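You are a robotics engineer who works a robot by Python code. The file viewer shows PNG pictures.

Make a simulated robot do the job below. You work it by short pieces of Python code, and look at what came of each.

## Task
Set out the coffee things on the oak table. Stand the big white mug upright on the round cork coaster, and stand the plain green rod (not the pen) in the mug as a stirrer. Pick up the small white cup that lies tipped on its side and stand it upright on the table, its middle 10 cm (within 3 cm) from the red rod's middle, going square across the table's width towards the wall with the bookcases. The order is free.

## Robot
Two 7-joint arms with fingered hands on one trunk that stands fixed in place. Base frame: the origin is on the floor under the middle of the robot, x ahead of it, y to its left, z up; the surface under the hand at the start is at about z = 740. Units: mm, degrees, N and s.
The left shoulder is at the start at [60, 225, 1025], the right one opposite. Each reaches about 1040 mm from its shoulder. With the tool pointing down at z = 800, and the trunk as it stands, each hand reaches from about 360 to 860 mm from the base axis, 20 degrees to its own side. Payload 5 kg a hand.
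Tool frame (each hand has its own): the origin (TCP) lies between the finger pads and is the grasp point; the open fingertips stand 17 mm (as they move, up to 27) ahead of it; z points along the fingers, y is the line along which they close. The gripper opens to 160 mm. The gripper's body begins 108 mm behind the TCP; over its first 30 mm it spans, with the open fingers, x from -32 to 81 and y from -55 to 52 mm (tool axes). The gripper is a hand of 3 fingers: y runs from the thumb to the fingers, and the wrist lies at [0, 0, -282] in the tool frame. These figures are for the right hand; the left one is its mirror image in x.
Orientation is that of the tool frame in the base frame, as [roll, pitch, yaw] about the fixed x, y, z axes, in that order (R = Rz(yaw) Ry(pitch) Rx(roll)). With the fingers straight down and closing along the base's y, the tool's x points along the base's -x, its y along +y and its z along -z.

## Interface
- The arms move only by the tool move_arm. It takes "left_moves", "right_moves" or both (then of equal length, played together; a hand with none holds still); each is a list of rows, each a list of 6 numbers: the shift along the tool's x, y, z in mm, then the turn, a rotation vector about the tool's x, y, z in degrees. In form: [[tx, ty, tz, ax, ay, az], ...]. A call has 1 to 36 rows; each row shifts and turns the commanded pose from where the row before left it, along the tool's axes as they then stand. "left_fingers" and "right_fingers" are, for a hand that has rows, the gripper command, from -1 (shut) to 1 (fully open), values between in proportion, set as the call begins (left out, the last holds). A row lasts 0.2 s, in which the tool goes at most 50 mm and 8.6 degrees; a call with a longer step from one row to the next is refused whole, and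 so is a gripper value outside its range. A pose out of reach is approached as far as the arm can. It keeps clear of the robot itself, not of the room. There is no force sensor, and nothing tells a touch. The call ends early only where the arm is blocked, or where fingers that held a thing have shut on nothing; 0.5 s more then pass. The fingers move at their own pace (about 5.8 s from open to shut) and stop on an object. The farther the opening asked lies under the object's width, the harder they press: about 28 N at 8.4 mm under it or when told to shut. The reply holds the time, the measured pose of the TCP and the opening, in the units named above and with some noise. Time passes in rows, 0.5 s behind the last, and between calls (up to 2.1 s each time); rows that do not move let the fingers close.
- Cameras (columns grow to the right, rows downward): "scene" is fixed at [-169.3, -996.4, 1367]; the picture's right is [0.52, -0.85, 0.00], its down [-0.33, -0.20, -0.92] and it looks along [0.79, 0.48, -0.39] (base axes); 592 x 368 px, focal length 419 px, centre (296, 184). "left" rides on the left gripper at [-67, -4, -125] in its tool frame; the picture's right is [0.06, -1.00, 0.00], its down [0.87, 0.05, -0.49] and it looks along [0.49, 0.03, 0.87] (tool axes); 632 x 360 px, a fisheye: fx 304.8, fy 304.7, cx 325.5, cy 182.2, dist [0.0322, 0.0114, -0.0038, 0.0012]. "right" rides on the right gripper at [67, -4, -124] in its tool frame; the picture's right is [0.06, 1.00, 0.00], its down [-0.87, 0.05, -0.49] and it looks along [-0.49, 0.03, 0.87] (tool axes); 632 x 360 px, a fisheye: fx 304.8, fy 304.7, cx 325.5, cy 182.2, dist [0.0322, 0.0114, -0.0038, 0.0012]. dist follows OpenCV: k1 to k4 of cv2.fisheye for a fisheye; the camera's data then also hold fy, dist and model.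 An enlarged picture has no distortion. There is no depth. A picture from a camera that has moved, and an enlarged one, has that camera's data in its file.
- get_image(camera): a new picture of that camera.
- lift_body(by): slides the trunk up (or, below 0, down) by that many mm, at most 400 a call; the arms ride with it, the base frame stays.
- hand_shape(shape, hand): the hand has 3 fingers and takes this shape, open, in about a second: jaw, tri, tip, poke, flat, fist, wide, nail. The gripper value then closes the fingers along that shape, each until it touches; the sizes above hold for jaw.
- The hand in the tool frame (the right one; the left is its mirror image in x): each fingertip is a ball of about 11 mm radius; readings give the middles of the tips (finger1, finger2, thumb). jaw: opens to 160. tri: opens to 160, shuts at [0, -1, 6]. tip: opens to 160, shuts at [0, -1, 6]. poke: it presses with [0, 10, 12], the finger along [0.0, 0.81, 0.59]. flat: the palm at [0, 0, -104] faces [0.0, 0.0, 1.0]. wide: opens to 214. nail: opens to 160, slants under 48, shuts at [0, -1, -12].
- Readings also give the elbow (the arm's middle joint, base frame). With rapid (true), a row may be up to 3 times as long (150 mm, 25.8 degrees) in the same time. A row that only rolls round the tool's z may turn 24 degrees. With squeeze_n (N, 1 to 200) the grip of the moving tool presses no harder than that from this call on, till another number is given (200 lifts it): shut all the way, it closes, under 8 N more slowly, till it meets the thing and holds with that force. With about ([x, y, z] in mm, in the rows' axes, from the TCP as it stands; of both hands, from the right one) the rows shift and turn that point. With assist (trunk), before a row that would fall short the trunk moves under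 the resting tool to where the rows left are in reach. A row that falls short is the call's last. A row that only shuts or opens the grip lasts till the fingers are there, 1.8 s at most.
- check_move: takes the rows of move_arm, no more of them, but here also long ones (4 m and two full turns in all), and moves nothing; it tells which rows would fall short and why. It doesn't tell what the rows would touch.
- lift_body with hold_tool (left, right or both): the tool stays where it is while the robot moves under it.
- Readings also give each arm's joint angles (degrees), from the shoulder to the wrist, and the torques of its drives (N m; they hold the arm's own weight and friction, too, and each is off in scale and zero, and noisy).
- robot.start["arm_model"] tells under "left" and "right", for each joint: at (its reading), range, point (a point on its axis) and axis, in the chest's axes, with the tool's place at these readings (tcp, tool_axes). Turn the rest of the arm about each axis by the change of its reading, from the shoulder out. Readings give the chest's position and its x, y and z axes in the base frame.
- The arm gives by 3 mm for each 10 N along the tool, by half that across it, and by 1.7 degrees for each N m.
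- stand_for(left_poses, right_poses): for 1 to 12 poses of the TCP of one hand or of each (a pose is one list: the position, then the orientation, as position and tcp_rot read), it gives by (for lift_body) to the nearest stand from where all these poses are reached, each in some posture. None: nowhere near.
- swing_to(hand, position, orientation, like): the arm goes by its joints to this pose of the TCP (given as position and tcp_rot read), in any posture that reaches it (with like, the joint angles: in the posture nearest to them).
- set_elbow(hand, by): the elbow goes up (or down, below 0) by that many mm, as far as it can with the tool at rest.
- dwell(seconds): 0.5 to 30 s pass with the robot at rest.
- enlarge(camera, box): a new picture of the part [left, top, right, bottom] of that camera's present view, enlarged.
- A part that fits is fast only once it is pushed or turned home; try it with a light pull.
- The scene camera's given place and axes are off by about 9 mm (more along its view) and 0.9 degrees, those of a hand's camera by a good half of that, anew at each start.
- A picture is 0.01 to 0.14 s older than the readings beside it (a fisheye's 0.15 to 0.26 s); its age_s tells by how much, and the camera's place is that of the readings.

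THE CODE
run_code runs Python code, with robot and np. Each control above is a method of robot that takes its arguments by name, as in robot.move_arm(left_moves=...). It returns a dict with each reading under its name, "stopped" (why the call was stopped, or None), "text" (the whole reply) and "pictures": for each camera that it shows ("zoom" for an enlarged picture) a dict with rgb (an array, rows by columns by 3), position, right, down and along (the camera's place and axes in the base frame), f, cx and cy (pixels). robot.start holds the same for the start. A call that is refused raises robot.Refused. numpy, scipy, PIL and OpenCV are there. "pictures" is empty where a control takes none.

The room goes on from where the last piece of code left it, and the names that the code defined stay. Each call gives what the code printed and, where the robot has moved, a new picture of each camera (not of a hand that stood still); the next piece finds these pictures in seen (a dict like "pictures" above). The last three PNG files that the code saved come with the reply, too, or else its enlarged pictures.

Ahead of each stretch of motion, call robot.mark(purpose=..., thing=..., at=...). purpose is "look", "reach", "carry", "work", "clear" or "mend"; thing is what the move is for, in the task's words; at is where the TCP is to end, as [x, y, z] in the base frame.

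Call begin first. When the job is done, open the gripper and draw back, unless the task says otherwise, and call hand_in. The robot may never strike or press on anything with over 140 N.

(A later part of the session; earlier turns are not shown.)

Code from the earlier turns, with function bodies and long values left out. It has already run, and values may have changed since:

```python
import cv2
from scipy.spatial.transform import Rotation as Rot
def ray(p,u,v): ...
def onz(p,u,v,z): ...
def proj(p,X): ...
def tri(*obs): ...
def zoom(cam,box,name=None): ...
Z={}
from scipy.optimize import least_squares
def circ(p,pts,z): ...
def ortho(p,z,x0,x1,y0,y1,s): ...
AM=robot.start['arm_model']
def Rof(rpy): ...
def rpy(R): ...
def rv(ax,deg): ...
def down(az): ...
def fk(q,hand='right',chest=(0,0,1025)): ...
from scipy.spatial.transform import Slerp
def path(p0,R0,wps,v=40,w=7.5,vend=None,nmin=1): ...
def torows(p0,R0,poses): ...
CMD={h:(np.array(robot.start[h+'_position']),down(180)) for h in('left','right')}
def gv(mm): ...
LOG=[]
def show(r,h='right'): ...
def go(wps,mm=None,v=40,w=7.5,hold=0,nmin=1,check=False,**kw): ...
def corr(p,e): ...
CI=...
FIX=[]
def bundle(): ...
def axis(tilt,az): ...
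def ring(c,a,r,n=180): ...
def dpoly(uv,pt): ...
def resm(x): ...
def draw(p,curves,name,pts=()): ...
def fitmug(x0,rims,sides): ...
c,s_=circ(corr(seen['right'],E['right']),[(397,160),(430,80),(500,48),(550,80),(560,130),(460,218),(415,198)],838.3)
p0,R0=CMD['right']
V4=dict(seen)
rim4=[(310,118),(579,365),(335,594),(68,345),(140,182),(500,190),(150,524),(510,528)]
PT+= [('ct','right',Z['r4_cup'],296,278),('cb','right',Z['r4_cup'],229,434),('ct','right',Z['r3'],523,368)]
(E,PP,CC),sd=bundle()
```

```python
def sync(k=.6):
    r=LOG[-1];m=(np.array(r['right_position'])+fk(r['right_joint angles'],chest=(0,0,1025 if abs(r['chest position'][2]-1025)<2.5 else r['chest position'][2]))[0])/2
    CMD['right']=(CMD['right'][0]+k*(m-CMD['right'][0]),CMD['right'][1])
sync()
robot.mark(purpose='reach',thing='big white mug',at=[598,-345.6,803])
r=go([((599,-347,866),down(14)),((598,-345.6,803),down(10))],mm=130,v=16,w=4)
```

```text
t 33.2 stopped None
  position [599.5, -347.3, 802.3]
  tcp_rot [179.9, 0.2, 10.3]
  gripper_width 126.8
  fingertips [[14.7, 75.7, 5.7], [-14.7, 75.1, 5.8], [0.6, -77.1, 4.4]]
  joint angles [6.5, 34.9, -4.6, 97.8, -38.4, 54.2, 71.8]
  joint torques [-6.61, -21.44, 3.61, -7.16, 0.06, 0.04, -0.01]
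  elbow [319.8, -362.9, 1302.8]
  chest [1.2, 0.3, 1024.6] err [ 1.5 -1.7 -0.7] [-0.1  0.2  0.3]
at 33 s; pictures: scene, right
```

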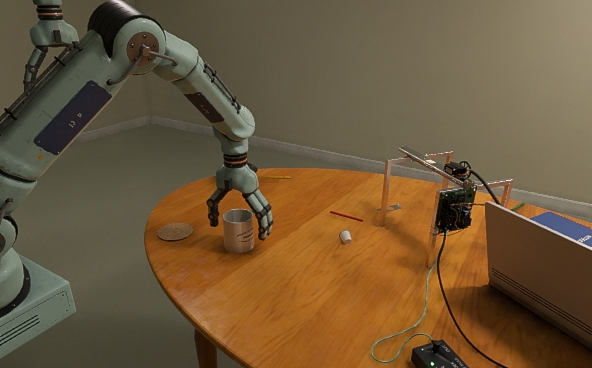

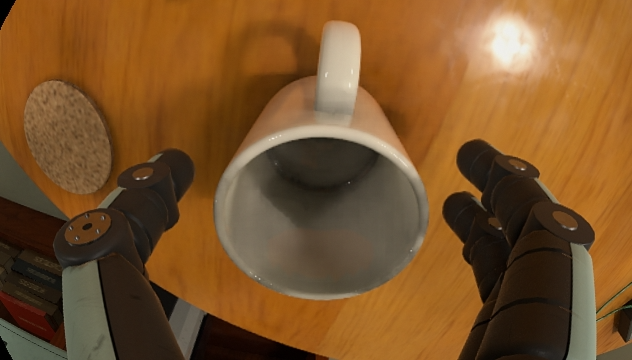

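```python
CMD['right']=(CMD['right'][0]+[1.0,-1.2,-.5],CMD['right'][1])
V5=dict(seen);r=LOG[-1];pm=np.array(r['right_position']);Rm=Rof(r['right_tcp_rot'])
rim5=[(320,125),(429,213),(322,300),(214,210),(240,153),(400,153),(245,273),(400,271)]
q=corr(V5['right'],E['right'])
for z in(834,837,840):
    c,s_=circ(q,rim5,z);print(c,s_,Rm.T@(np.array([c[0],c[1],z])-pm))
def big(p,k=3):
    q=dict(p);q['rgb']=cv2.resize(p['rgb'],None,fx=k,fy=k,interpolation=cv2.INTER_CUBIC)
    for a in('f','fy','cx','cy'):
        if a in q:q[a]=q[a]*k
    return q
draw(big(q),[],'a',[(pm+Rm@np.array(t),11) for t in r['right_fingertips']])
```

```text
[ 592.8 -347.7   42.3] 0.3188299736062381 [ -6.8  -0.7 -31.7]
[ 595.1 -347.2   41. ] 0.30837944576165777 [ -4.4  -0.8 -34.7]
[ 597.5 -346.7   39.6] 0.2979289179170724 [ -2.   -0.9 -37.7]
at 33 s; pictures: a.png
```

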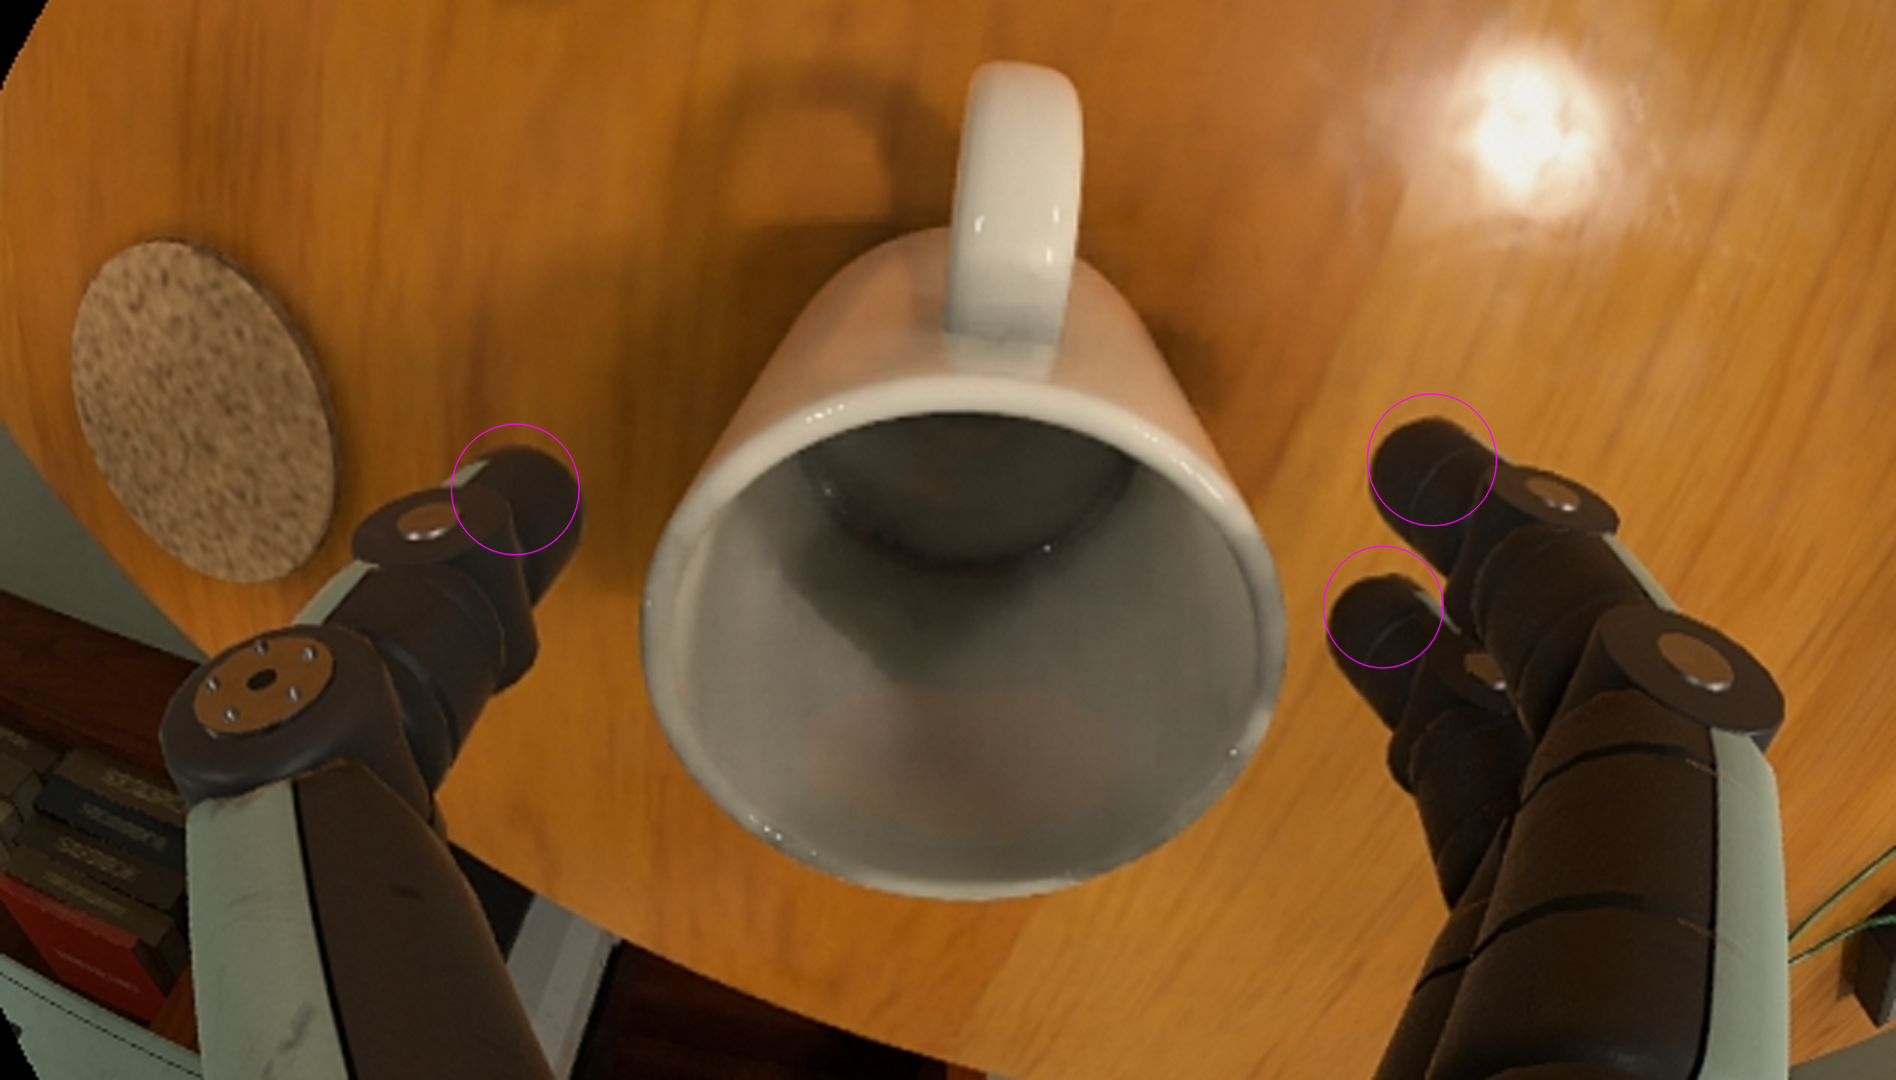

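```python
for t,(u,v) in zip(r['right_fingertips'],[(1436,482),(1388,632),(521,512)]): FIX.append((pm+Rm@np.array(t),'right',V5['right'],u/3,v/3,1.0))
(E,PP,CC),sd=bundle();print(E,PP,CC,sep='\n')
r=go([],mm=69,hold=1,squeeze_n=25)
```

```text
cost 19.187930144730256 141
{'right': array([-1. , -7.5,  1.3, -0.7,  0.2,  0.1]), 'left': array([3. , 1.5, 7.7, 0.3, 0. , 0.3]), 'scene': array([-1.3,  2.3,  3.6, -0.7, -0. , -0.7])}
{'cb': array([ 764.5, -595.8,  750.7]), 'ct': array([ 785.6, -575.3,  757.1]), 'gf': array([ 785. , -249.6,  741.2]), 'gn': array([ 671.7, -238.7,  741.2]), 'ra': array([ 913.2, -578.2,  741.2]), 'rb': array([ 912.9, -465.9,  741.2])}
{'co': array([ 556.3, -141.9,  741.7,   50.2]), 'rim': array([ 501. , -410.2,  833. ,   40.6])}
t 35.3 stopped None
  position [599.5, -347.0, 802.1]
  tcp_rot [179.9, 0.2, 10.3]
  gripper_width 72.9
  fingertips [[15.2, 45.0, 6.0], [-15.0, 45.2, 6.4], [0.4, -51.7, 5.2]]
  joint angles [6.4, 34.9, -4.7, 97.8, -38.5, 54.1, 71.8]
  joint torques [-7.12, -22.64, 3.03, -7.03, -0.11, -0.05, 0.08]
  elbow [318.4, -361.0, 1302.5]
  chest [1.2, 0.4, 1024.6] err [ 0.5 -0.2 -0.4] [-0.1  0.2  0.3]
at 35 s; pictures: scene, right
```

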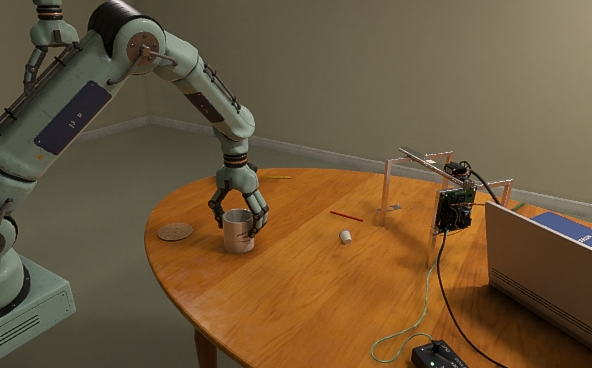

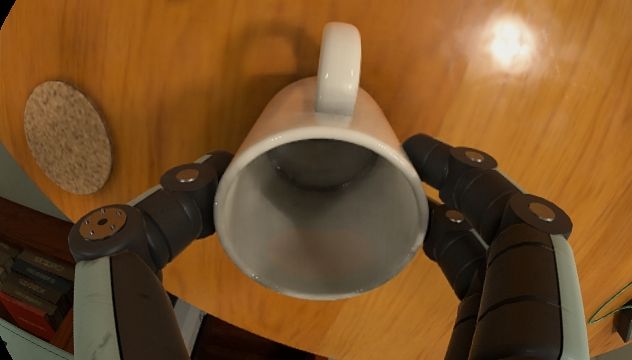

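```python
p0,R0=CMD['right']
robot.mark(purpose='carry',thing='big white mug',at=[557,-142.5,807])
r=go([(p0+[0,3,22],R0),((590,-300,848),down(16)),((563,-175,846),down(32)),((557,-142.5,822),down(36))],mm=62,v=24,w=4)
```

```text
t 38.2 stopped None
  position [555.5, -142.5, 820.7]
  tcp_rot [179.9, 0.2, 35.7]
  gripper_width 72.3
  fingertips [[15.2, 45.0, 6.0], [-15.0, 45.2, 6.4], [0.5, -50.3, 5.4]]
  joint angles [-10.1, 35.6, 2.5, 107.8, -44.4, 53.0, 75.7]
  joint torques [-7.14, -21.59, 4.41, -7.2, 0.12, -0.14, 0.08]
  elbow [319.3, -285.8, 1326.6]
  chest [0.9, 0.4, 1025.5] err [-1.5 -0.  -1.3] [-0.2  0.1 -0.3]
at 38 s; pictures: scene, right
```

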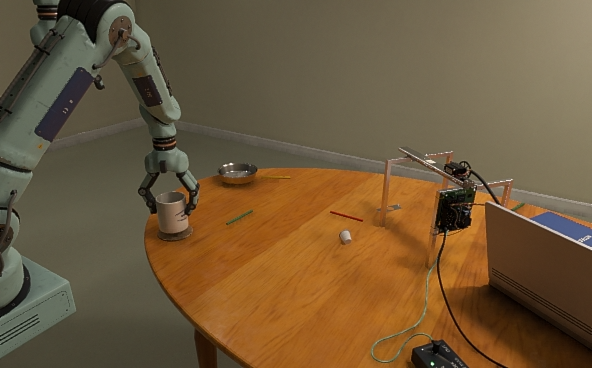

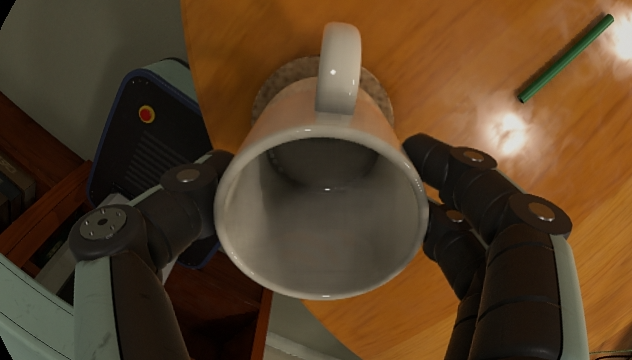

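```python
V6=dict(seen)
Z['r6_rod']=zoom('right',[510,3,620,113],'a')
Z['s6']=zoom('scene',[140,185,210,250],'b')
Z['l6']=zoom('left',[370,175,455,275],'c')
```

```text
at 38 s; pictures: a.png, b.png, c.png
```

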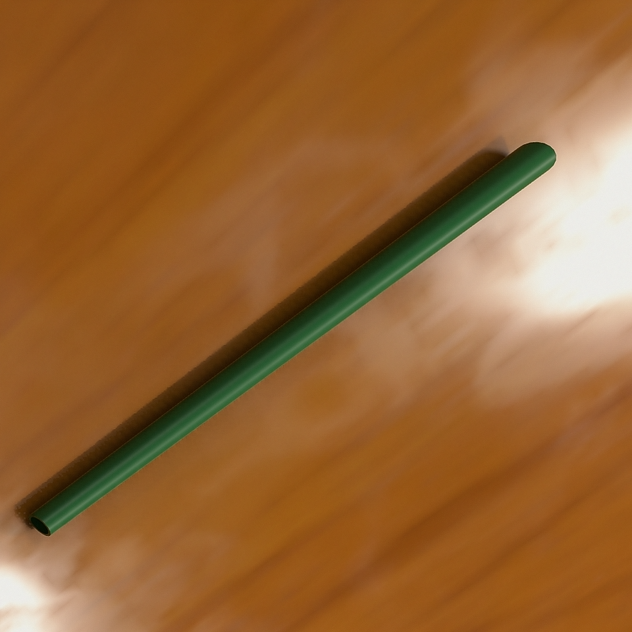

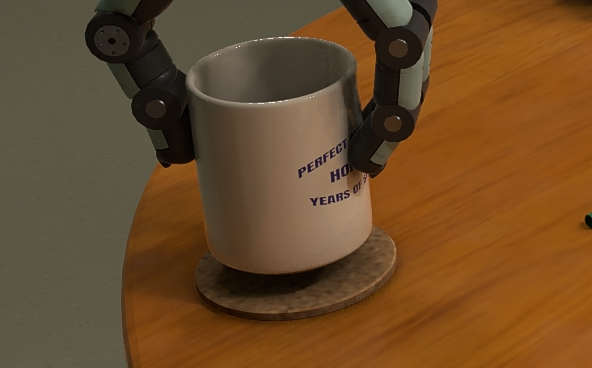

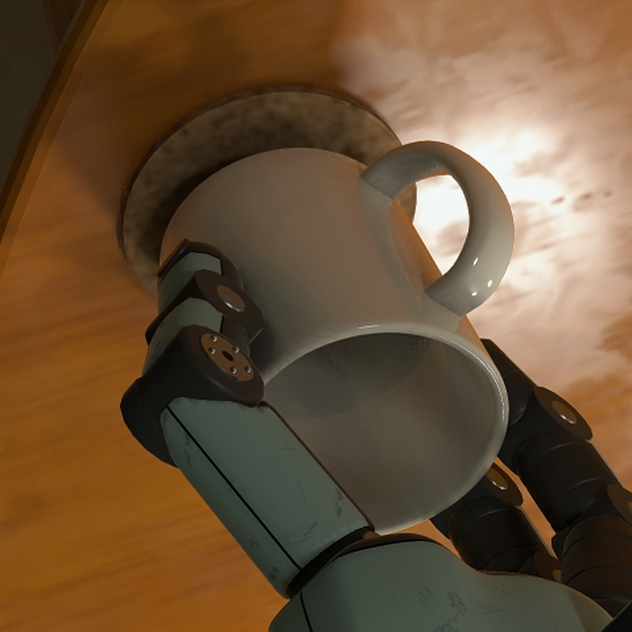

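```python
PT+=[('gn','right',Z['r6_rod'],40,526),('gf','right',Z['r6_rod'],538,156)]
(E,PP,CC),sd=bundle();print(E,PP,CC,sep='\n')
r=go([((557.5,-142,806.3),down(36))],v=7)
robot.mark(purpose='clear',thing='big white mug',at=[557.5,-142,806.3])
r=go([],mm=105,hold=1)
```

```text
cost 20.0225486213513 147
{'right': array([-1.1, -7.4,  1.1, -0.6,  0.2, -0. ]), 'left': array([ 3. ,  1.8,  8.1,  0.3, -0. ,  0.3]), 'scene': array([-0.8,  2.3,  3.3, -0.7, -0.1, -0.7])}
{'cb': array([ 764.9, -595.5,  750.4]), 'ct': array([ 786. , -575. ,  756.8]), 'gf': array([ 783. , -249.9,  741.4]), 'gn': array([ 670.5, -238.8,  741.3]), 'ra': array([ 912.8, -577.7,  741.4]), 'rb': array([ 912.3, -465.4,  741.4])}
{'co': array([ 555.9, -141.7,  741.5,   50.2]), 'rim': array([ 500.7, -410.1,  832.7,   40.6])}
t 39.4 stopped None
  position [558.0, -141.4, 807.4]
  tcp_rot [179.9, 0.2, 35.7]
  gripper_width 72.3
  fingertips [[15.2, 45.0, 6.0], [-15.0, 45.2, 6.4], [0.5, -50.3, 5.4]]
  joint angles [-9.9, 36.9, 2.0, 107.9, -44.5, 51.1, 76.6]
  joint torques [-6.81, -20.13, 3.89, -6.15, -0.08, -0.22, 0.05]
  elbow [324.2, -283.1, 1323.9]
  chest [0.8, 0.5, 1025.6] err [0.5 0.6 1.1] [-0.2  0.1 -0.3]
t 41.0 stopped None
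  position [556.3, -141.3, 806.5]
  tcp_rot [179.9, 0.2, 35.7]
  gripper_width 102.9
  fingertips [[14.6, 63.2, 5.8], [-14.0, 62.9, 6.3], [-0.5, -64.8, 5.1]]
  joint angles [-9.9, 37.0, 2.0, 108.0, -44.5, 50.9, 76.7]
  joint torques [-6.29, -20.33, 3.87, -6.49, -0.03, -0.04, 0.04]
  elbow [325.4, -281.7, 1319.3]
  chest [0.8, 0.5, 1025.5] err [-1.2  0.7  0.2] [-0.2  0.1 -0.3]
at 41 s; pictures: scene, right
```

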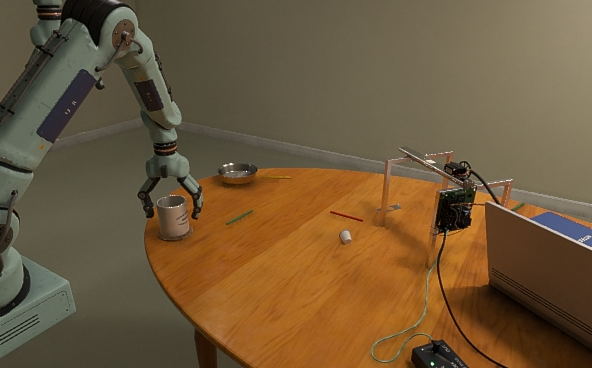

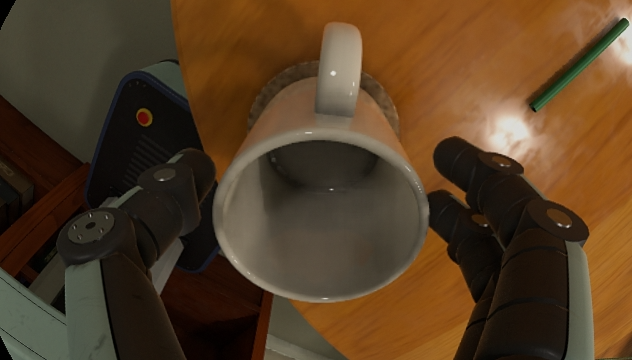

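```python
def tilt(az,t): # camera side up, fingers pointing out along az, t deg from straight down
    R=down(az);return rv(R[:,1],t)@R
print(tilt(0,80)[:,2],tilt(0,80)[:,0])
def chk(wps):
    c=robot.check_move(right_moves=torows(*CMD['right'],[(np.array(p,float),R) for p,R in wps]));print(c['text'].split('\n')[0])
base=[((557,-142,875),down(36)),((761,-248,800),down(-5.6)),((761,-248,745),down(-5.6)),((750,-248,820),down(-5.6))]
def ik(p,R,q0,zc=1025):
    lo,hi=np.array(AM['right']['range']).T
    def f(q):
        a,B,_=fk(q,chest=(0,0,zc));return np.r_[a-p,5*np.degrees(Rot.from_matrix(B@R.T).as_rotvec()),.02*(q-q0)]
    s=least_squares(f,np.clip(q0,lo+.1,hi-.1),bounds=(lo,hi));return s.x,np.linalg.norm(s.fun[:6])
for az in (30,45,60,75):
    w=base+[((565,-135,960),tilt(az,78)),((565,-135,865),tilt(az,78))];print(az,end=' ');chk(w)
    q=np.array(LOG[-1]['right_joint angles'])
    for p,R in path(*CMD['right'],w): q,e=ik(p,R,q)
    print('   ',q,e,fk(q)[2][3])
```

```text
[ 1.   0.  -0.2] [0.2 0.  1. ]
30 right hand would fall short: row 5, 6 (row 5: joint 4 at its end (1 is at the shoulder); short by 27.0 mm and 9.0 degrees; the last pose is in reach with the trunk moved by 50.0 mm; with assist the robot looks for a place from which the rows are in reach)
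    [ -24.5   54.7  -44.9  147.     4.9 -121.7  136. ] 2.9008358314034206 [ 384.2 -186.  1262.2]
45 every row is in reach
    [ 59.   47.6  40.8 138.5 -48.9 -43.5  71.8] 0.0004033466475254793 [ 244.7 -552.7 1170.5]
60 every row is in reach
    [ 79.3  75.   72.3 126.9 -35.3  13.4  14.3] 0.00036933909402152613 [ 169.2 -610.9  982.6]
75 every row is in reach
    [ 72.7  72.4  69.8 113.8 -20.2  38.3 -14.2] 0.00023910595625471304 [ 209.5 -599.  1004.4]
at 41 s; pictures: scene
```

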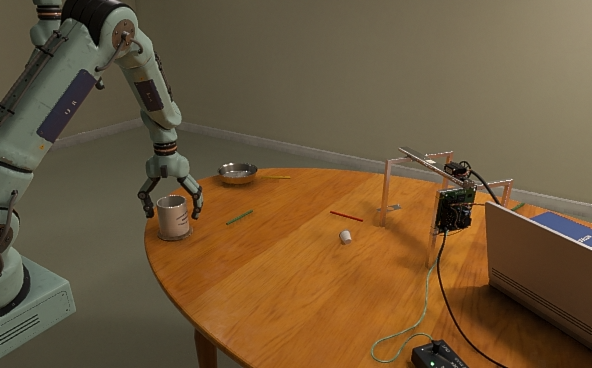

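```python
robot.mark(purpose='clear',thing='big white mug',at=[557.5,-142,880])
r=robot.hand_shape(shape='nail',hand='right');show(r)
p0,R0=CMD['right']
if r['right_gripper_width']>150:
    robot.mark(purpose='reach',thing='plain green rod',at=[761,-248,745])
    poses=path(p0,R0,[(p0+[0,0,60],R0),((590,-158,905),down(30)),((720,-228,880),down(3)),((761,-248,790),down(-5.6))],26,5)
    print(np.array([p for p,R in poses])[:7])
    r=go([(p0+[0,0,60],R0),((590,-158,905),down(30)),((720,-228,880),down(3)),((761,-248,790),down(-5.6))],mm=22,v=26,w=5)
```

```text
t 41.9 stopped None
  position [556.3, -141.4, 806.6]
  tcp_rot [179.9, 0.1, 35.7]
  gripper_width 159.3
  fingertips [[14.7, 89.8, 6.0], [-15.5, 90.2, 5.8], [-0.3, -91.5, 5.0]]
  joint angles [-9.9, 37.0, 2.0, 108.0, -44.5, 50.9, 76.7]
  joint torques [-6.58, -20.31, 3.92, -6.58, 0.0, -0.04, 0.0]
  elbow [326.1, -282.0, 1319.4]
  chest [0.8, 0.5, 1025.5] err [-1.2  0.6  0.3] [-0.1  0.  -0.3]
[[ 557.5 -142.   816.2]
 [ 557.5 -142.   835.9]
 [ 557.5 -142.   860.6]
 [ 563.6 -145.   883.7]
 [ 579.4 -152.7  900.8]
 [ 599.6 -162.9  904.8]
 [ 621.3 -174.5  903.2]]
t 46.0 stopped None
  position [761.4, -245.9, 791.0]
  tcp_rot [-179.9, 0.0, -5.3]
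  gripper_width 22.0
  fingertips [[15.2, 21.8, -11.8], [-15.1, 20.4, -12.1], [0.2, -22.5, -13.3]]
  joint angles [-2.2, 59.5, -5.8, 56.4, -38.1, 76.6, 80.2]
  joint torques [-8.78, -28.28, 2.34, -8.37, 0.1, -0.06, 0.04]
  elbow [426.1, -275.3, 1188.2]
  chest [-0.1, -0.6, 1025.4] err [0.4 2.1 1. ] [ 0.1 -0.   0.3]
at 46 s; pictures: scene, right
```

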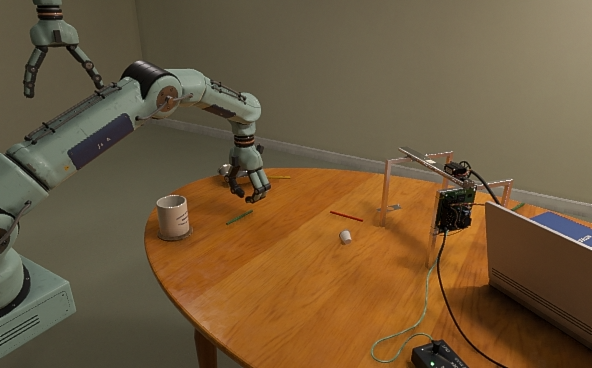

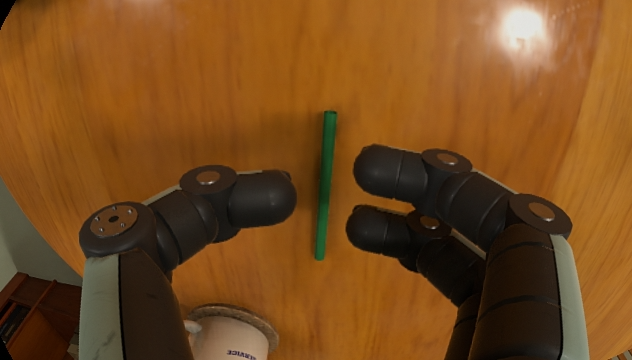

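```python
V7=dict(seen);r7=LOG[-1]
Z['r7']=zoom('right',[240,100,410,270],'a')
Z['s7']=zoom('scene',[215,168,290,230],'b')
print(fk(r7['right_joint angles'])[0],Z['r7']['position'])
```

```text
[ 760.5 -246.6  791. ] [ 826.6 -250.9  914.1]
at 46 s; pictures: a.png, b.png
```

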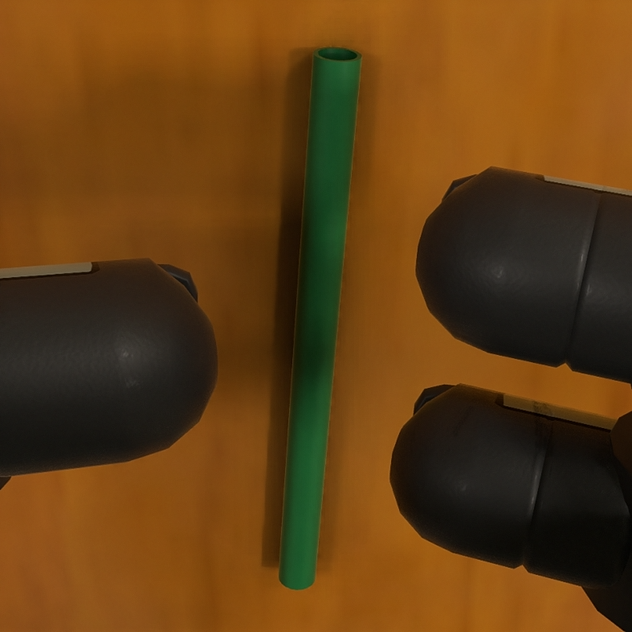

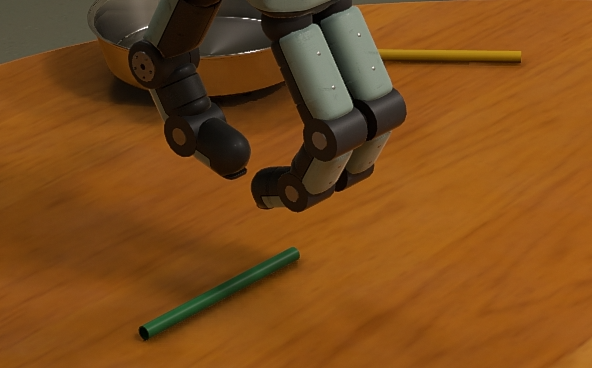

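```python
pm=np.array(r7['right_position']);Rm=Rof(r7['right_tcp_rot'])
FIX[:]=[a[:5]+(2.5,) for a in FIX]
for t,(u,v) in zip(r7['right_fingertips'],[(509,262),(474,471),(116,361)]): FIX.append((pm+Rm@np.array(t),'right',Z['r7'],u,v,0.7))
FIX.append((pm+Rm@np.array(r7['right_fingertips'][2]),'scene',Z['s7'],230,153,1.5))
FIX.append((pm+Rm@np.array(r7['right_fingertips'][1]),'scene',Z['s7'],269,187,1.5))
PT+=[('gn','right',Z['r7'],297,578),('gf','right',Z['r7'],337,54)]
(E,PP,CC),sd=bundle();print(E,PP,CC,sd[1],sep='\n')
for X,c,p,u,v,sg in FIX: print(proj(corr(p,E[c]),X)[0]-[u,v],proj(p,X)[0]-[u,v])
q=corr(Z['r7'],E['right'])
print(Rm.T@(Z['r7']['position']-pm))
for z in(741,744): print(onz(q,337,54,z),onz(q,297,578,z),np.linalg.norm(onz(q,313,58,z)-onz(q,361,60,z)))
print('tip radii',101/q['f']*((FIX[5][0]-q['position'])@q['along']),93/q['f']*((FIX[3][0]-q['position'])@q['along']))
```

```text
cost 22.45350803861315 168
{'right': array([-2.3, -5.7,  0.9, -0.5,  0.3,  0.1]), 'left': array([ 3.1,  2.3,  7. ,  0.3, -0. ,  0.4]), 'scene': array([-0.6,  2. ,  3.7, -0.7, -0.1, -0.6])}
{'cb': array([ 763.7, -595.6,  752. ]), 'ct': array([ 784.9, -575.1,  758.5]), 'gf': array([ 781.3, -250.5,  743.2]), 'gn': array([ 669.5, -239.4,  743.2]), 'ra': array([ 910.2, -577.9,  743.2]), 'rb': array([ 910. , -466. ,  743.2])}
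{'co': array([ 555.7, -142.1,  743.3,   50.1]), 'rim': array([ 500.1, -410.3,  834.5,   40.5])}
{'cb': array([1.3, 1.3, 1.7]), 'ct': array([1.3, 1.2, 1.3]), 'gf': array([0.8, 0.7, 1. ]), 'gn': array([0.7, 0.7, 0.9]), 'ra': array([2.4, 1.6, 1. ]), 'rb': array([2.4, 1.6, 1. ])}
[ 1.6 -3.6] [ -2.  -12.2]
[ 0.9 -5. ] [ -1.9 -12.7]
[-0. -4.] [ -1.4 -12.9]
[ 1.9 -2.4] [-14.5 -42.8]
[-10.    1.8] [-24.  -34.4]
[ 1.7 -1.9] [-11.4 -41.9]
[ 0.1 -1. ] [-4.  35.1]
[ 0.9 -1.3] [-3.  34.3]
[  65.4   -1.3 -123.1]
[ 780.1 -250.7  741. ] [ 667.2 -239.8  741. ] 7.707784399735241
[ 781.  -250.6  744. ] [ 670.1 -239.9  744. ] 7.571412254926074
tip radii 11.806941742797429 10.473195732829845
at 46 s; pictures: none, as the robot has not moved
```

```python
robot.mark(purpose='reach',thing='plain green rod',at=[760.5,-249,739])
r=go([((760.5,-249.5,760),down(-5.7)),((760.5,-249.5,738.3),down(-5.7))],v=11)
Z['s8']=zoom('scene',[220,185,280,230],'b')
```

```text
t 47.7 stopped None
  position [758.7, -249.0, 738.5]
  tcp_rot [-180.0, 0.0, -5.8]
  gripper_width 22.0
  fingertips [[15.2, 21.8, -11.8], [-15.1, 20.4, -12.1], [0.2, -22.5, -13.3]]
  joint angles [0.2, 63.1, -4.0, 57.1, -38.6, 71.2, 83.6]
  joint torques [-9.87, -28.44, 2.47, -7.99, 0.07, -0.16, 0.04]
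  elbow [436.2, -278.6, 1162.3]
  chest [-0.2, -0.7, 1025.5] err [-1.8  0.5  0.2] [ 0.  -0.  -0.1]
at 48 s; pictures: scene, right, b.png
```

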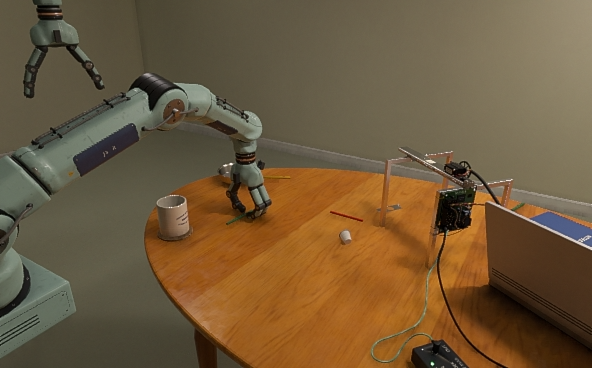

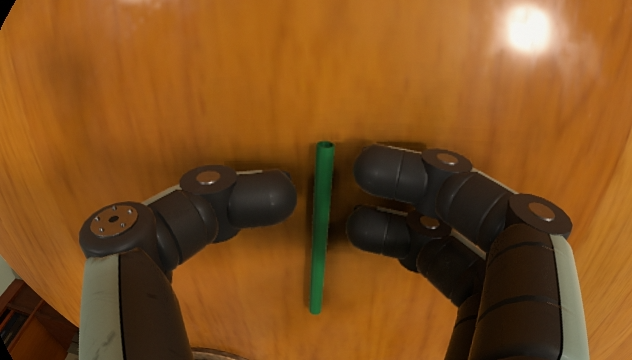

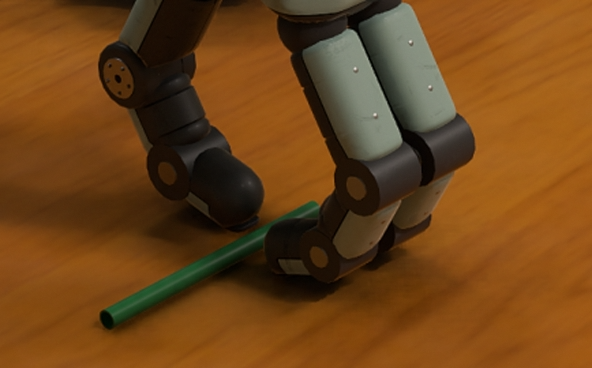

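```python
Z['r8']=zoom('right',[225,130,415,320],'a')
Z['s8']=zoom('scene',[232,203,262,224],'b')
robot.get_image(camera='left')
Z['l8']=zoom('left',[455,190,515,240],'c')
print(Z['r8']['position'],fk(LOG[-1]['right_joint angles'])[0])
```

```text
[ 827.4 -253.   862.3] [ 760.2 -248.6  738.4]
at 48 s; pictures: a.png, b.png, c.png
```

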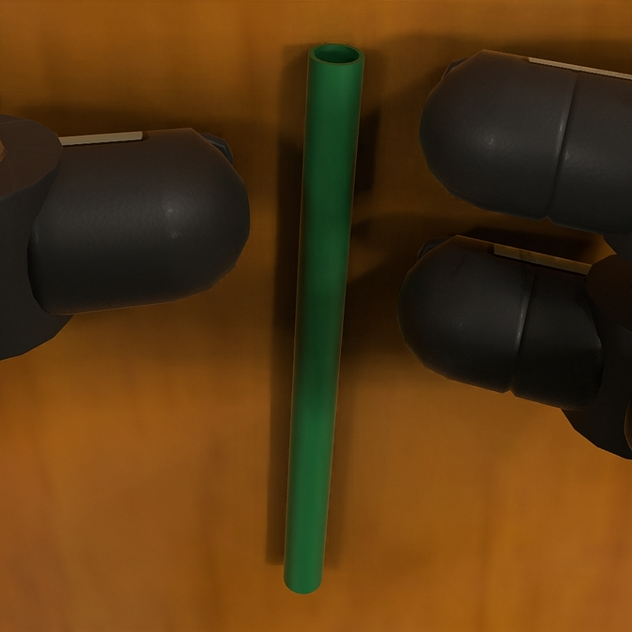

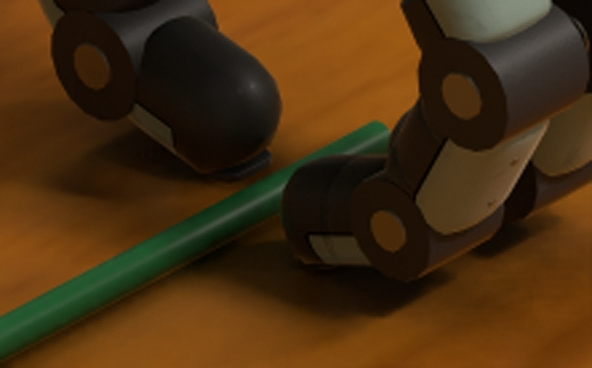

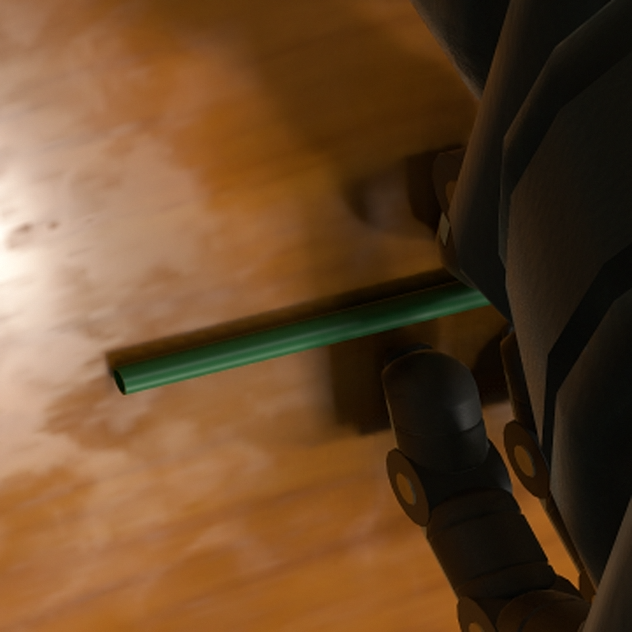

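```python
PT+=[('gn','right',Z['r8'],302,581),('gf','right',Z['r8'],336,54),('gn','left',Z['l8'],119,381)]
(E,PP,CC),sd=bundle();print(E,PP,CC,sep='\n')
q=corr(Z['r8'],E['right']);q7=corr(Z['r7'],E['right'])
for z in(739,741,743,745): print(z,np.linalg.norm(onz(q,336,54,z)-onz(q,302,581,z)),np.linalg.norm(onz(q7,337,54,z)-onz(q7,297,578,z)))
```

```text
cost 26.657527507270277 177
{'right': array([-2.3, -5.8,  0.5, -0.5,  0.3,  0. ]), 'left': array([ 3.2,  2.4,  7.2,  0.3, -0.1,  0.4]), 'scene': array([-0.6,  2.3,  2.9, -0.6, -0.1, -0.7])}
{'cb': array([ 764.3, -595.6,  751.7]), 'ct': array([ 785.6, -575.1,  758.1]), 'gf': array([ 782.1, -250.1,  742.6]), 'gn': array([ 670. , -239.2,  742.6]), 'ra': array([ 911.5, -577.7,  742.6]), 'rb': array([ 911.1, -465.6,  742.6])}
{'co': array([ 555.5, -141.9,  743.2,   50.1]), 'rim': array([ 500.1, -410.3,  834.2,   40.6])}
739 115.26821413300371 114.93645093076478
741 113.34782981206227 113.5988791410212
743 111.42744549112108 112.26130735127762
745 109.50706117017974 110.92373556153427
at 48 s; pictures: none, as the robot has not moved
```

```python
r=go([((761.5,-249.3,736.5),down(-5.7))],v=11,mm=0,hold=6,squeeze_n=5)
Z['r9']=zoom('right',[225,130,415,320],'a')
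```

```text
t 49.3 stopped None
  position [761.9, -248.7, 738.0]
  tcp_rot [-180.0, -0.1, -5.7]
  gripper_width 3.0
  fingertips [[14.5, 9.8, -11.9], [-14.9, 9.8, -12.9], [-0.5, -13.7, -14.2]]
  joint angles [0.2, 63.4, -4.0, 56.5, -38.6, 71.4, 83.4]
  joint torques [-9.09, -26.65, 2.62, -7.57, 0.05, 0.07, 0.09]
  elbow [433.9, -277.7, 1162.7]
  chest [-0.3, -0.6, 1025.5] err [0.4 0.6 1.5] [-0.  -0.1  0. ]
at 49 s; pictures: scene, right, a.png
```

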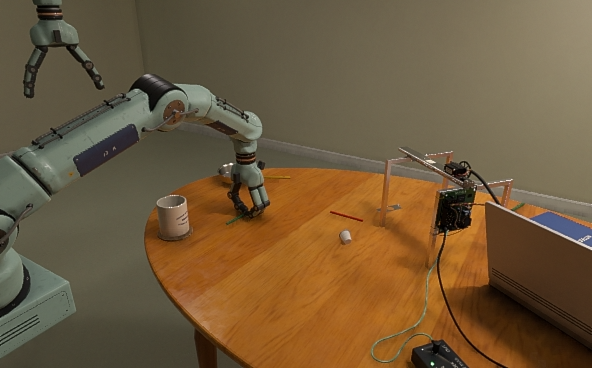

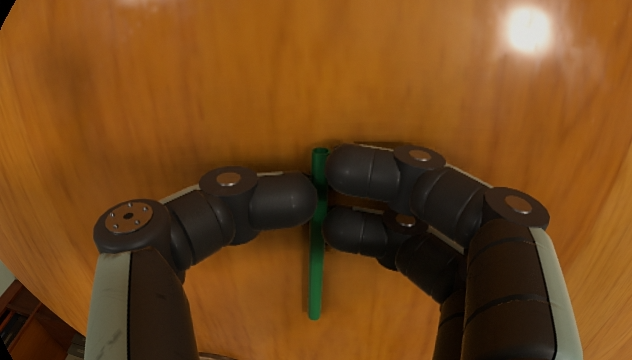

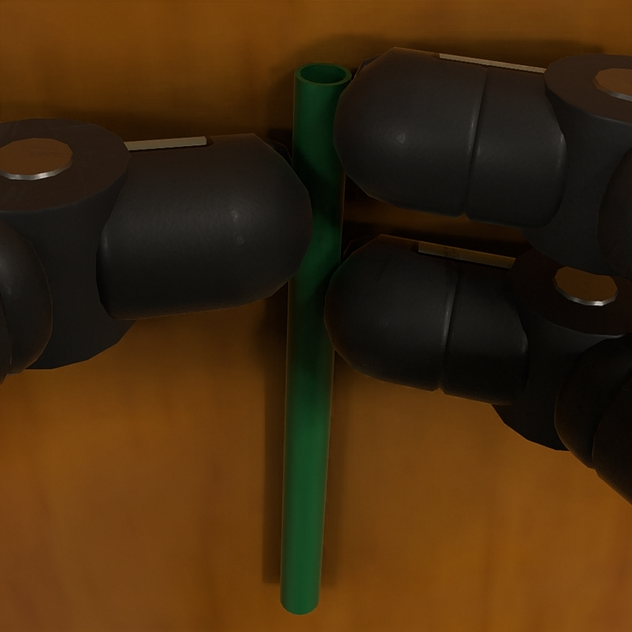

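```python
robot.mark(purpose='carry',thing='plain green rod',at=[562,-130,860])
r=go([((761.5,-249.3,775),down(-5.7))],v=8)
Z['r10']=zoom('right',[225,130,415,330],'a')
Z['s10']=zoom('scene',[215,175,285,230],'b')
```

```text
t 51.1 stopped None
  position [761.2, -248.7, 775.8]
  tcp_rot [-180.0, -0.1, -5.7]
  gripper_width 0.4
  fingertips [[15.6, 8.9, -12.5], [-14.8, 8.5, -11.9], [-0.2, -13.0, -14.8]]
  joint angles [-1.1, 60.4, -4.6, 56.6, -38.9, 75.0, 81.7]
  joint torques [-9.56, -28.0, 2.57, -8.45, -0.01, 0.04, -0.01]
  elbow [430.1, -278.5, 1180.7]
  chest [-0.2, -0.6, 1025.5] err [-0.3  0.6  0.8] [-0.  -0.1  0. ]
at 51 s; pictures: scene, right, a.png, b.png
```

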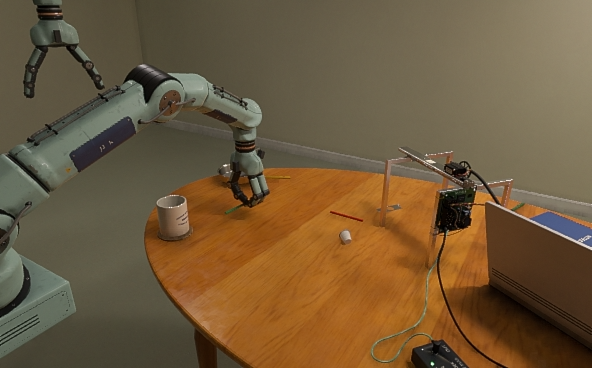

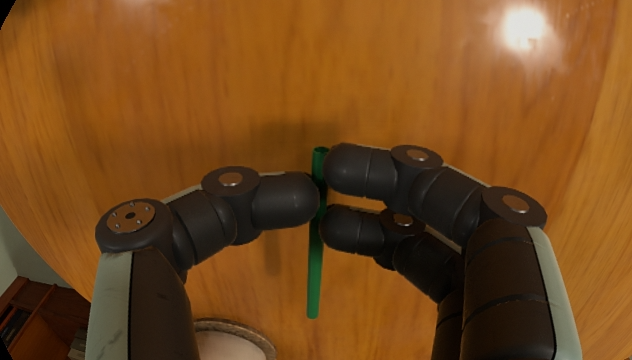

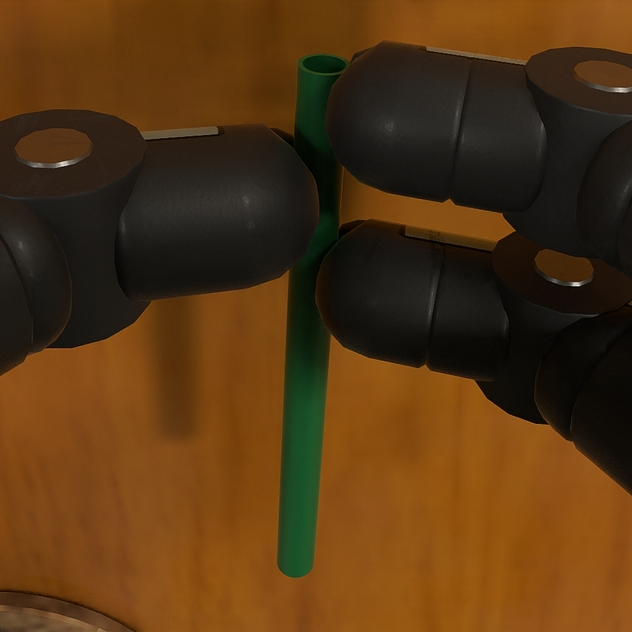

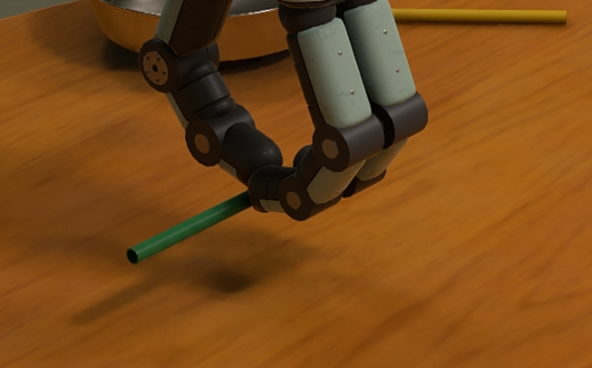

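```python
MUG=np.array([556,-141.5,840.5])
Ri=tilt(80,76);Ri=Ri@rv([0,0,1],-9)
print('y axis',Ri[:,1],'x axis',Ri[:,0]*100)
lo=np.array([-92,-1,-4.]);lean=Ri[:2,0]/np.linalg.norm(Ri[:2,0])
Pi=np.r_[MUG[:2]+5*lean-(Ri@lo)[:2],866.];print(Pi,Pi+Ri@lo)
p0,R0=CMD['right'];sl=Slerp([0,1],Rot.from_matrix([R0,Ri]))
Pa=Pi+[0,0,82]
W=[((745,-240,830),sl(.12).as_matrix()),((660,-185,945),sl(.65).as_matrix()),(Pa,Ri)]
q=np.array(LOG[-1]['right_joint angles'])
for p,R in path(p0,R0,W,28,6):
    q,e=ik(p,R,q);E_=p+R@lo;print(p,E_,round(np.linalg.norm(E_[:2]-MUG[:2])),q,round(e))
go(W+[(Pi,Ri)],v=28,w=6,check=True)
```

```text
y axis [ 1.  -0.1  0.2] x axis [-11.3  26.2  95.8]
[ 545.3 -109.1  866. ] [ 554.  -136.9  778.6]
[ 758.9 -247.9  785.1] [ 667.1 -240.3  787. ] 149 [ -0.8  58.2  -3.7  59.7 -38.4  72.5  81.3] 0
[ 753.5 -244.9  805. ] [ 661.5 -242.3  802.5] 146 [  0.1  53.6  -1.7  65.7 -37.2  67.6  80.3] 0
[ 746.6 -240.9  826.2] [ 654.9 -244.5  818.2] 143 [  1.7  48.7   1.   72.  -35.6  62.1  78.5] 0
[ 739.5 -236.7  842.2] [ 648.9 -246.   828.3] 140 [  4.   44.6   3.9  77.6 -33.7  56.7  76. ] 0
[ 732.5 -232.4  857.7] [ 643.8 -247.2  837.9] 137 [  6.8  41.1   7.2  82.3 -31.6  52.   72.6] 0
[ 725.7 -228.1  872.8] [ 639.5 -248.   846.9] 135 [ 10.2  38.1  10.9  86.4 -29.1  48.   68.3] 0
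[ 718.7 -223.7  887.1] [ 635.9 -248.2  855.2] 133 [ 14.3  35.7  15.2  89.8 -26.3  44.6  63.2] 0
[ 711.7 -219.1  900.4] [ 632.8 -247.8  862.5] 131 [ 19.1  33.8  20.1  92.9 -23.1  41.7  57.3] 0
[ 704.3 -214.2  912.5] [ 630.  -246.6  868.7] 129 [ 24.4  32.5  25.5  95.5 -19.8  39.4  50.7] 0
[ 696.6 -209.1  923.1] [ 627.5 -244.5  873.5] 125 [ 30.2  32.   31.5  97.9 -16.5  37.6  43.7] 0
[ 688.3 -203.6  931.9] [ 624.9 -241.5  876.8] 121 [ 36.4  32.2  37.8 100.  -13.6  36.3  36.6] 0
[ 679.4 -197.7  938.6] [ 622.2 -237.5  878.4] 117 [ 42.4  33.3  44.2 101.9 -11.2  35.4  29.6] 0
[ 669.7 -191.4  943.1] [ 619.1 -232.4  878. ] 111 [ 48.1  35.2  50.3 103.7  -9.7  34.8  23. ] 0
[ 659.2 -184.5  945.1] [ 615.6 -226.1  875.4] 103 [ 53.2  37.9  55.8 105.4  -9.1  34.6  16.8] 0
[ 647.2 -176.6  945.8] [ 610.8 -218.1  872.1] 94 [ 57.5  41.2  60.5 107.   -9.2  34.7  11. ] 0
[ 633.3 -167.5  946.4] [ 604.3 -208.2  869.1] 82 [ 61.   44.6  64.6 108.7  -9.7  35.1   5.6] 0
[ 617.9 -157.3  947. ] [ 596.5 -196.7  866.5] 68 [ 63.9  48.3  67.9 110.5 -10.6  35.8   0.5] 0
[ 601.1 -146.2  947.4] [ 587.4 -183.6  864.4] 52 [ 66.1  52.   70.6 112.1 -11.8  36.8  -4.3] 0
[ 583.3 -134.3  947.7] [ 577.1 -169.1  862.7] 35 [ 67.8  55.7  72.8 113.8 -13.1  38.1  -9. ] 0
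[ 564.6 -121.9  947.9] [ 566.  -153.5  861.4] 16 [ 69.   59.3  74.4 115.3 -14.6  39.5 -13.5] 0
[ 551.8 -113.4  948. ] [ 558.1 -142.5  860.9] 2 [ 69.6  61.7  75.2 116.2 -15.7  40.6 -16.5] 0
[ 545.3 -109.1  948. ] [ 554.  -136.9  860.6] 5 [ 69.8  62.9  75.6 116.7 -16.2  41.2 -17.9] 0
24 every row is in reach
right fingertips at the last pose, as now bent (base frame): [[550.0, -117.0, 885.0], [554.0, -125.0, 857.0], [530.0, -120.0, 868.0]]
at 51 s; pictures: scene
```

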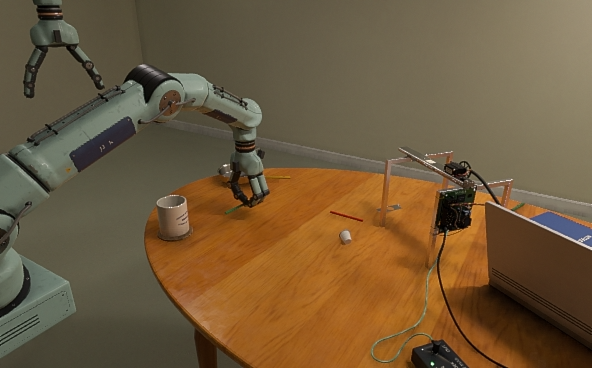

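```python
Pa=Pi+[0,-2,88]
W=[((745,-240,830),sl(.12).as_matrix()),((660,-185,948),sl(.65).as_matrix()),(Pa,Ri)]
robot.mark(purpose='carry',thing='plain green rod',at=[float(x) for x in Pi])
r=go(W,v=28,w=6)
Z['r11']=zoom('right',[200,125,440,360],'a')
Z['s11']=zoom('scene',[125,130,225,245],'b')
Z['l11']=zoom('left',[365,185,475,320],'c')
```

```text
t 55.8 stopped None
  position [545.3, -110.5, 954.5]
  tcp_rot [147.3, -73.1, 113.7]
  gripper_width 0.4
  fingertips [[15.6, 8.9, -12.5], [-14.8, 8.5, -11.9], [-0.2, -13.0, -14.8]]
  joint angles [69.7, 60.6, 74.9, 117.0, -12.6, 41.2, -20.6]
  joint torques [-4.91, -18.85, 10.99, -1.29, 0.95, 0.34, 0.0]
  elbow [215.9, -590.6, 1092.0]
  chest [-0.2, -0.7, 1025.2] err [-0.   0.6  0.5] [-0.2 -0.3 -0.1]
at 56 s; pictures: scene, right, a.png, b.png, c.png
```

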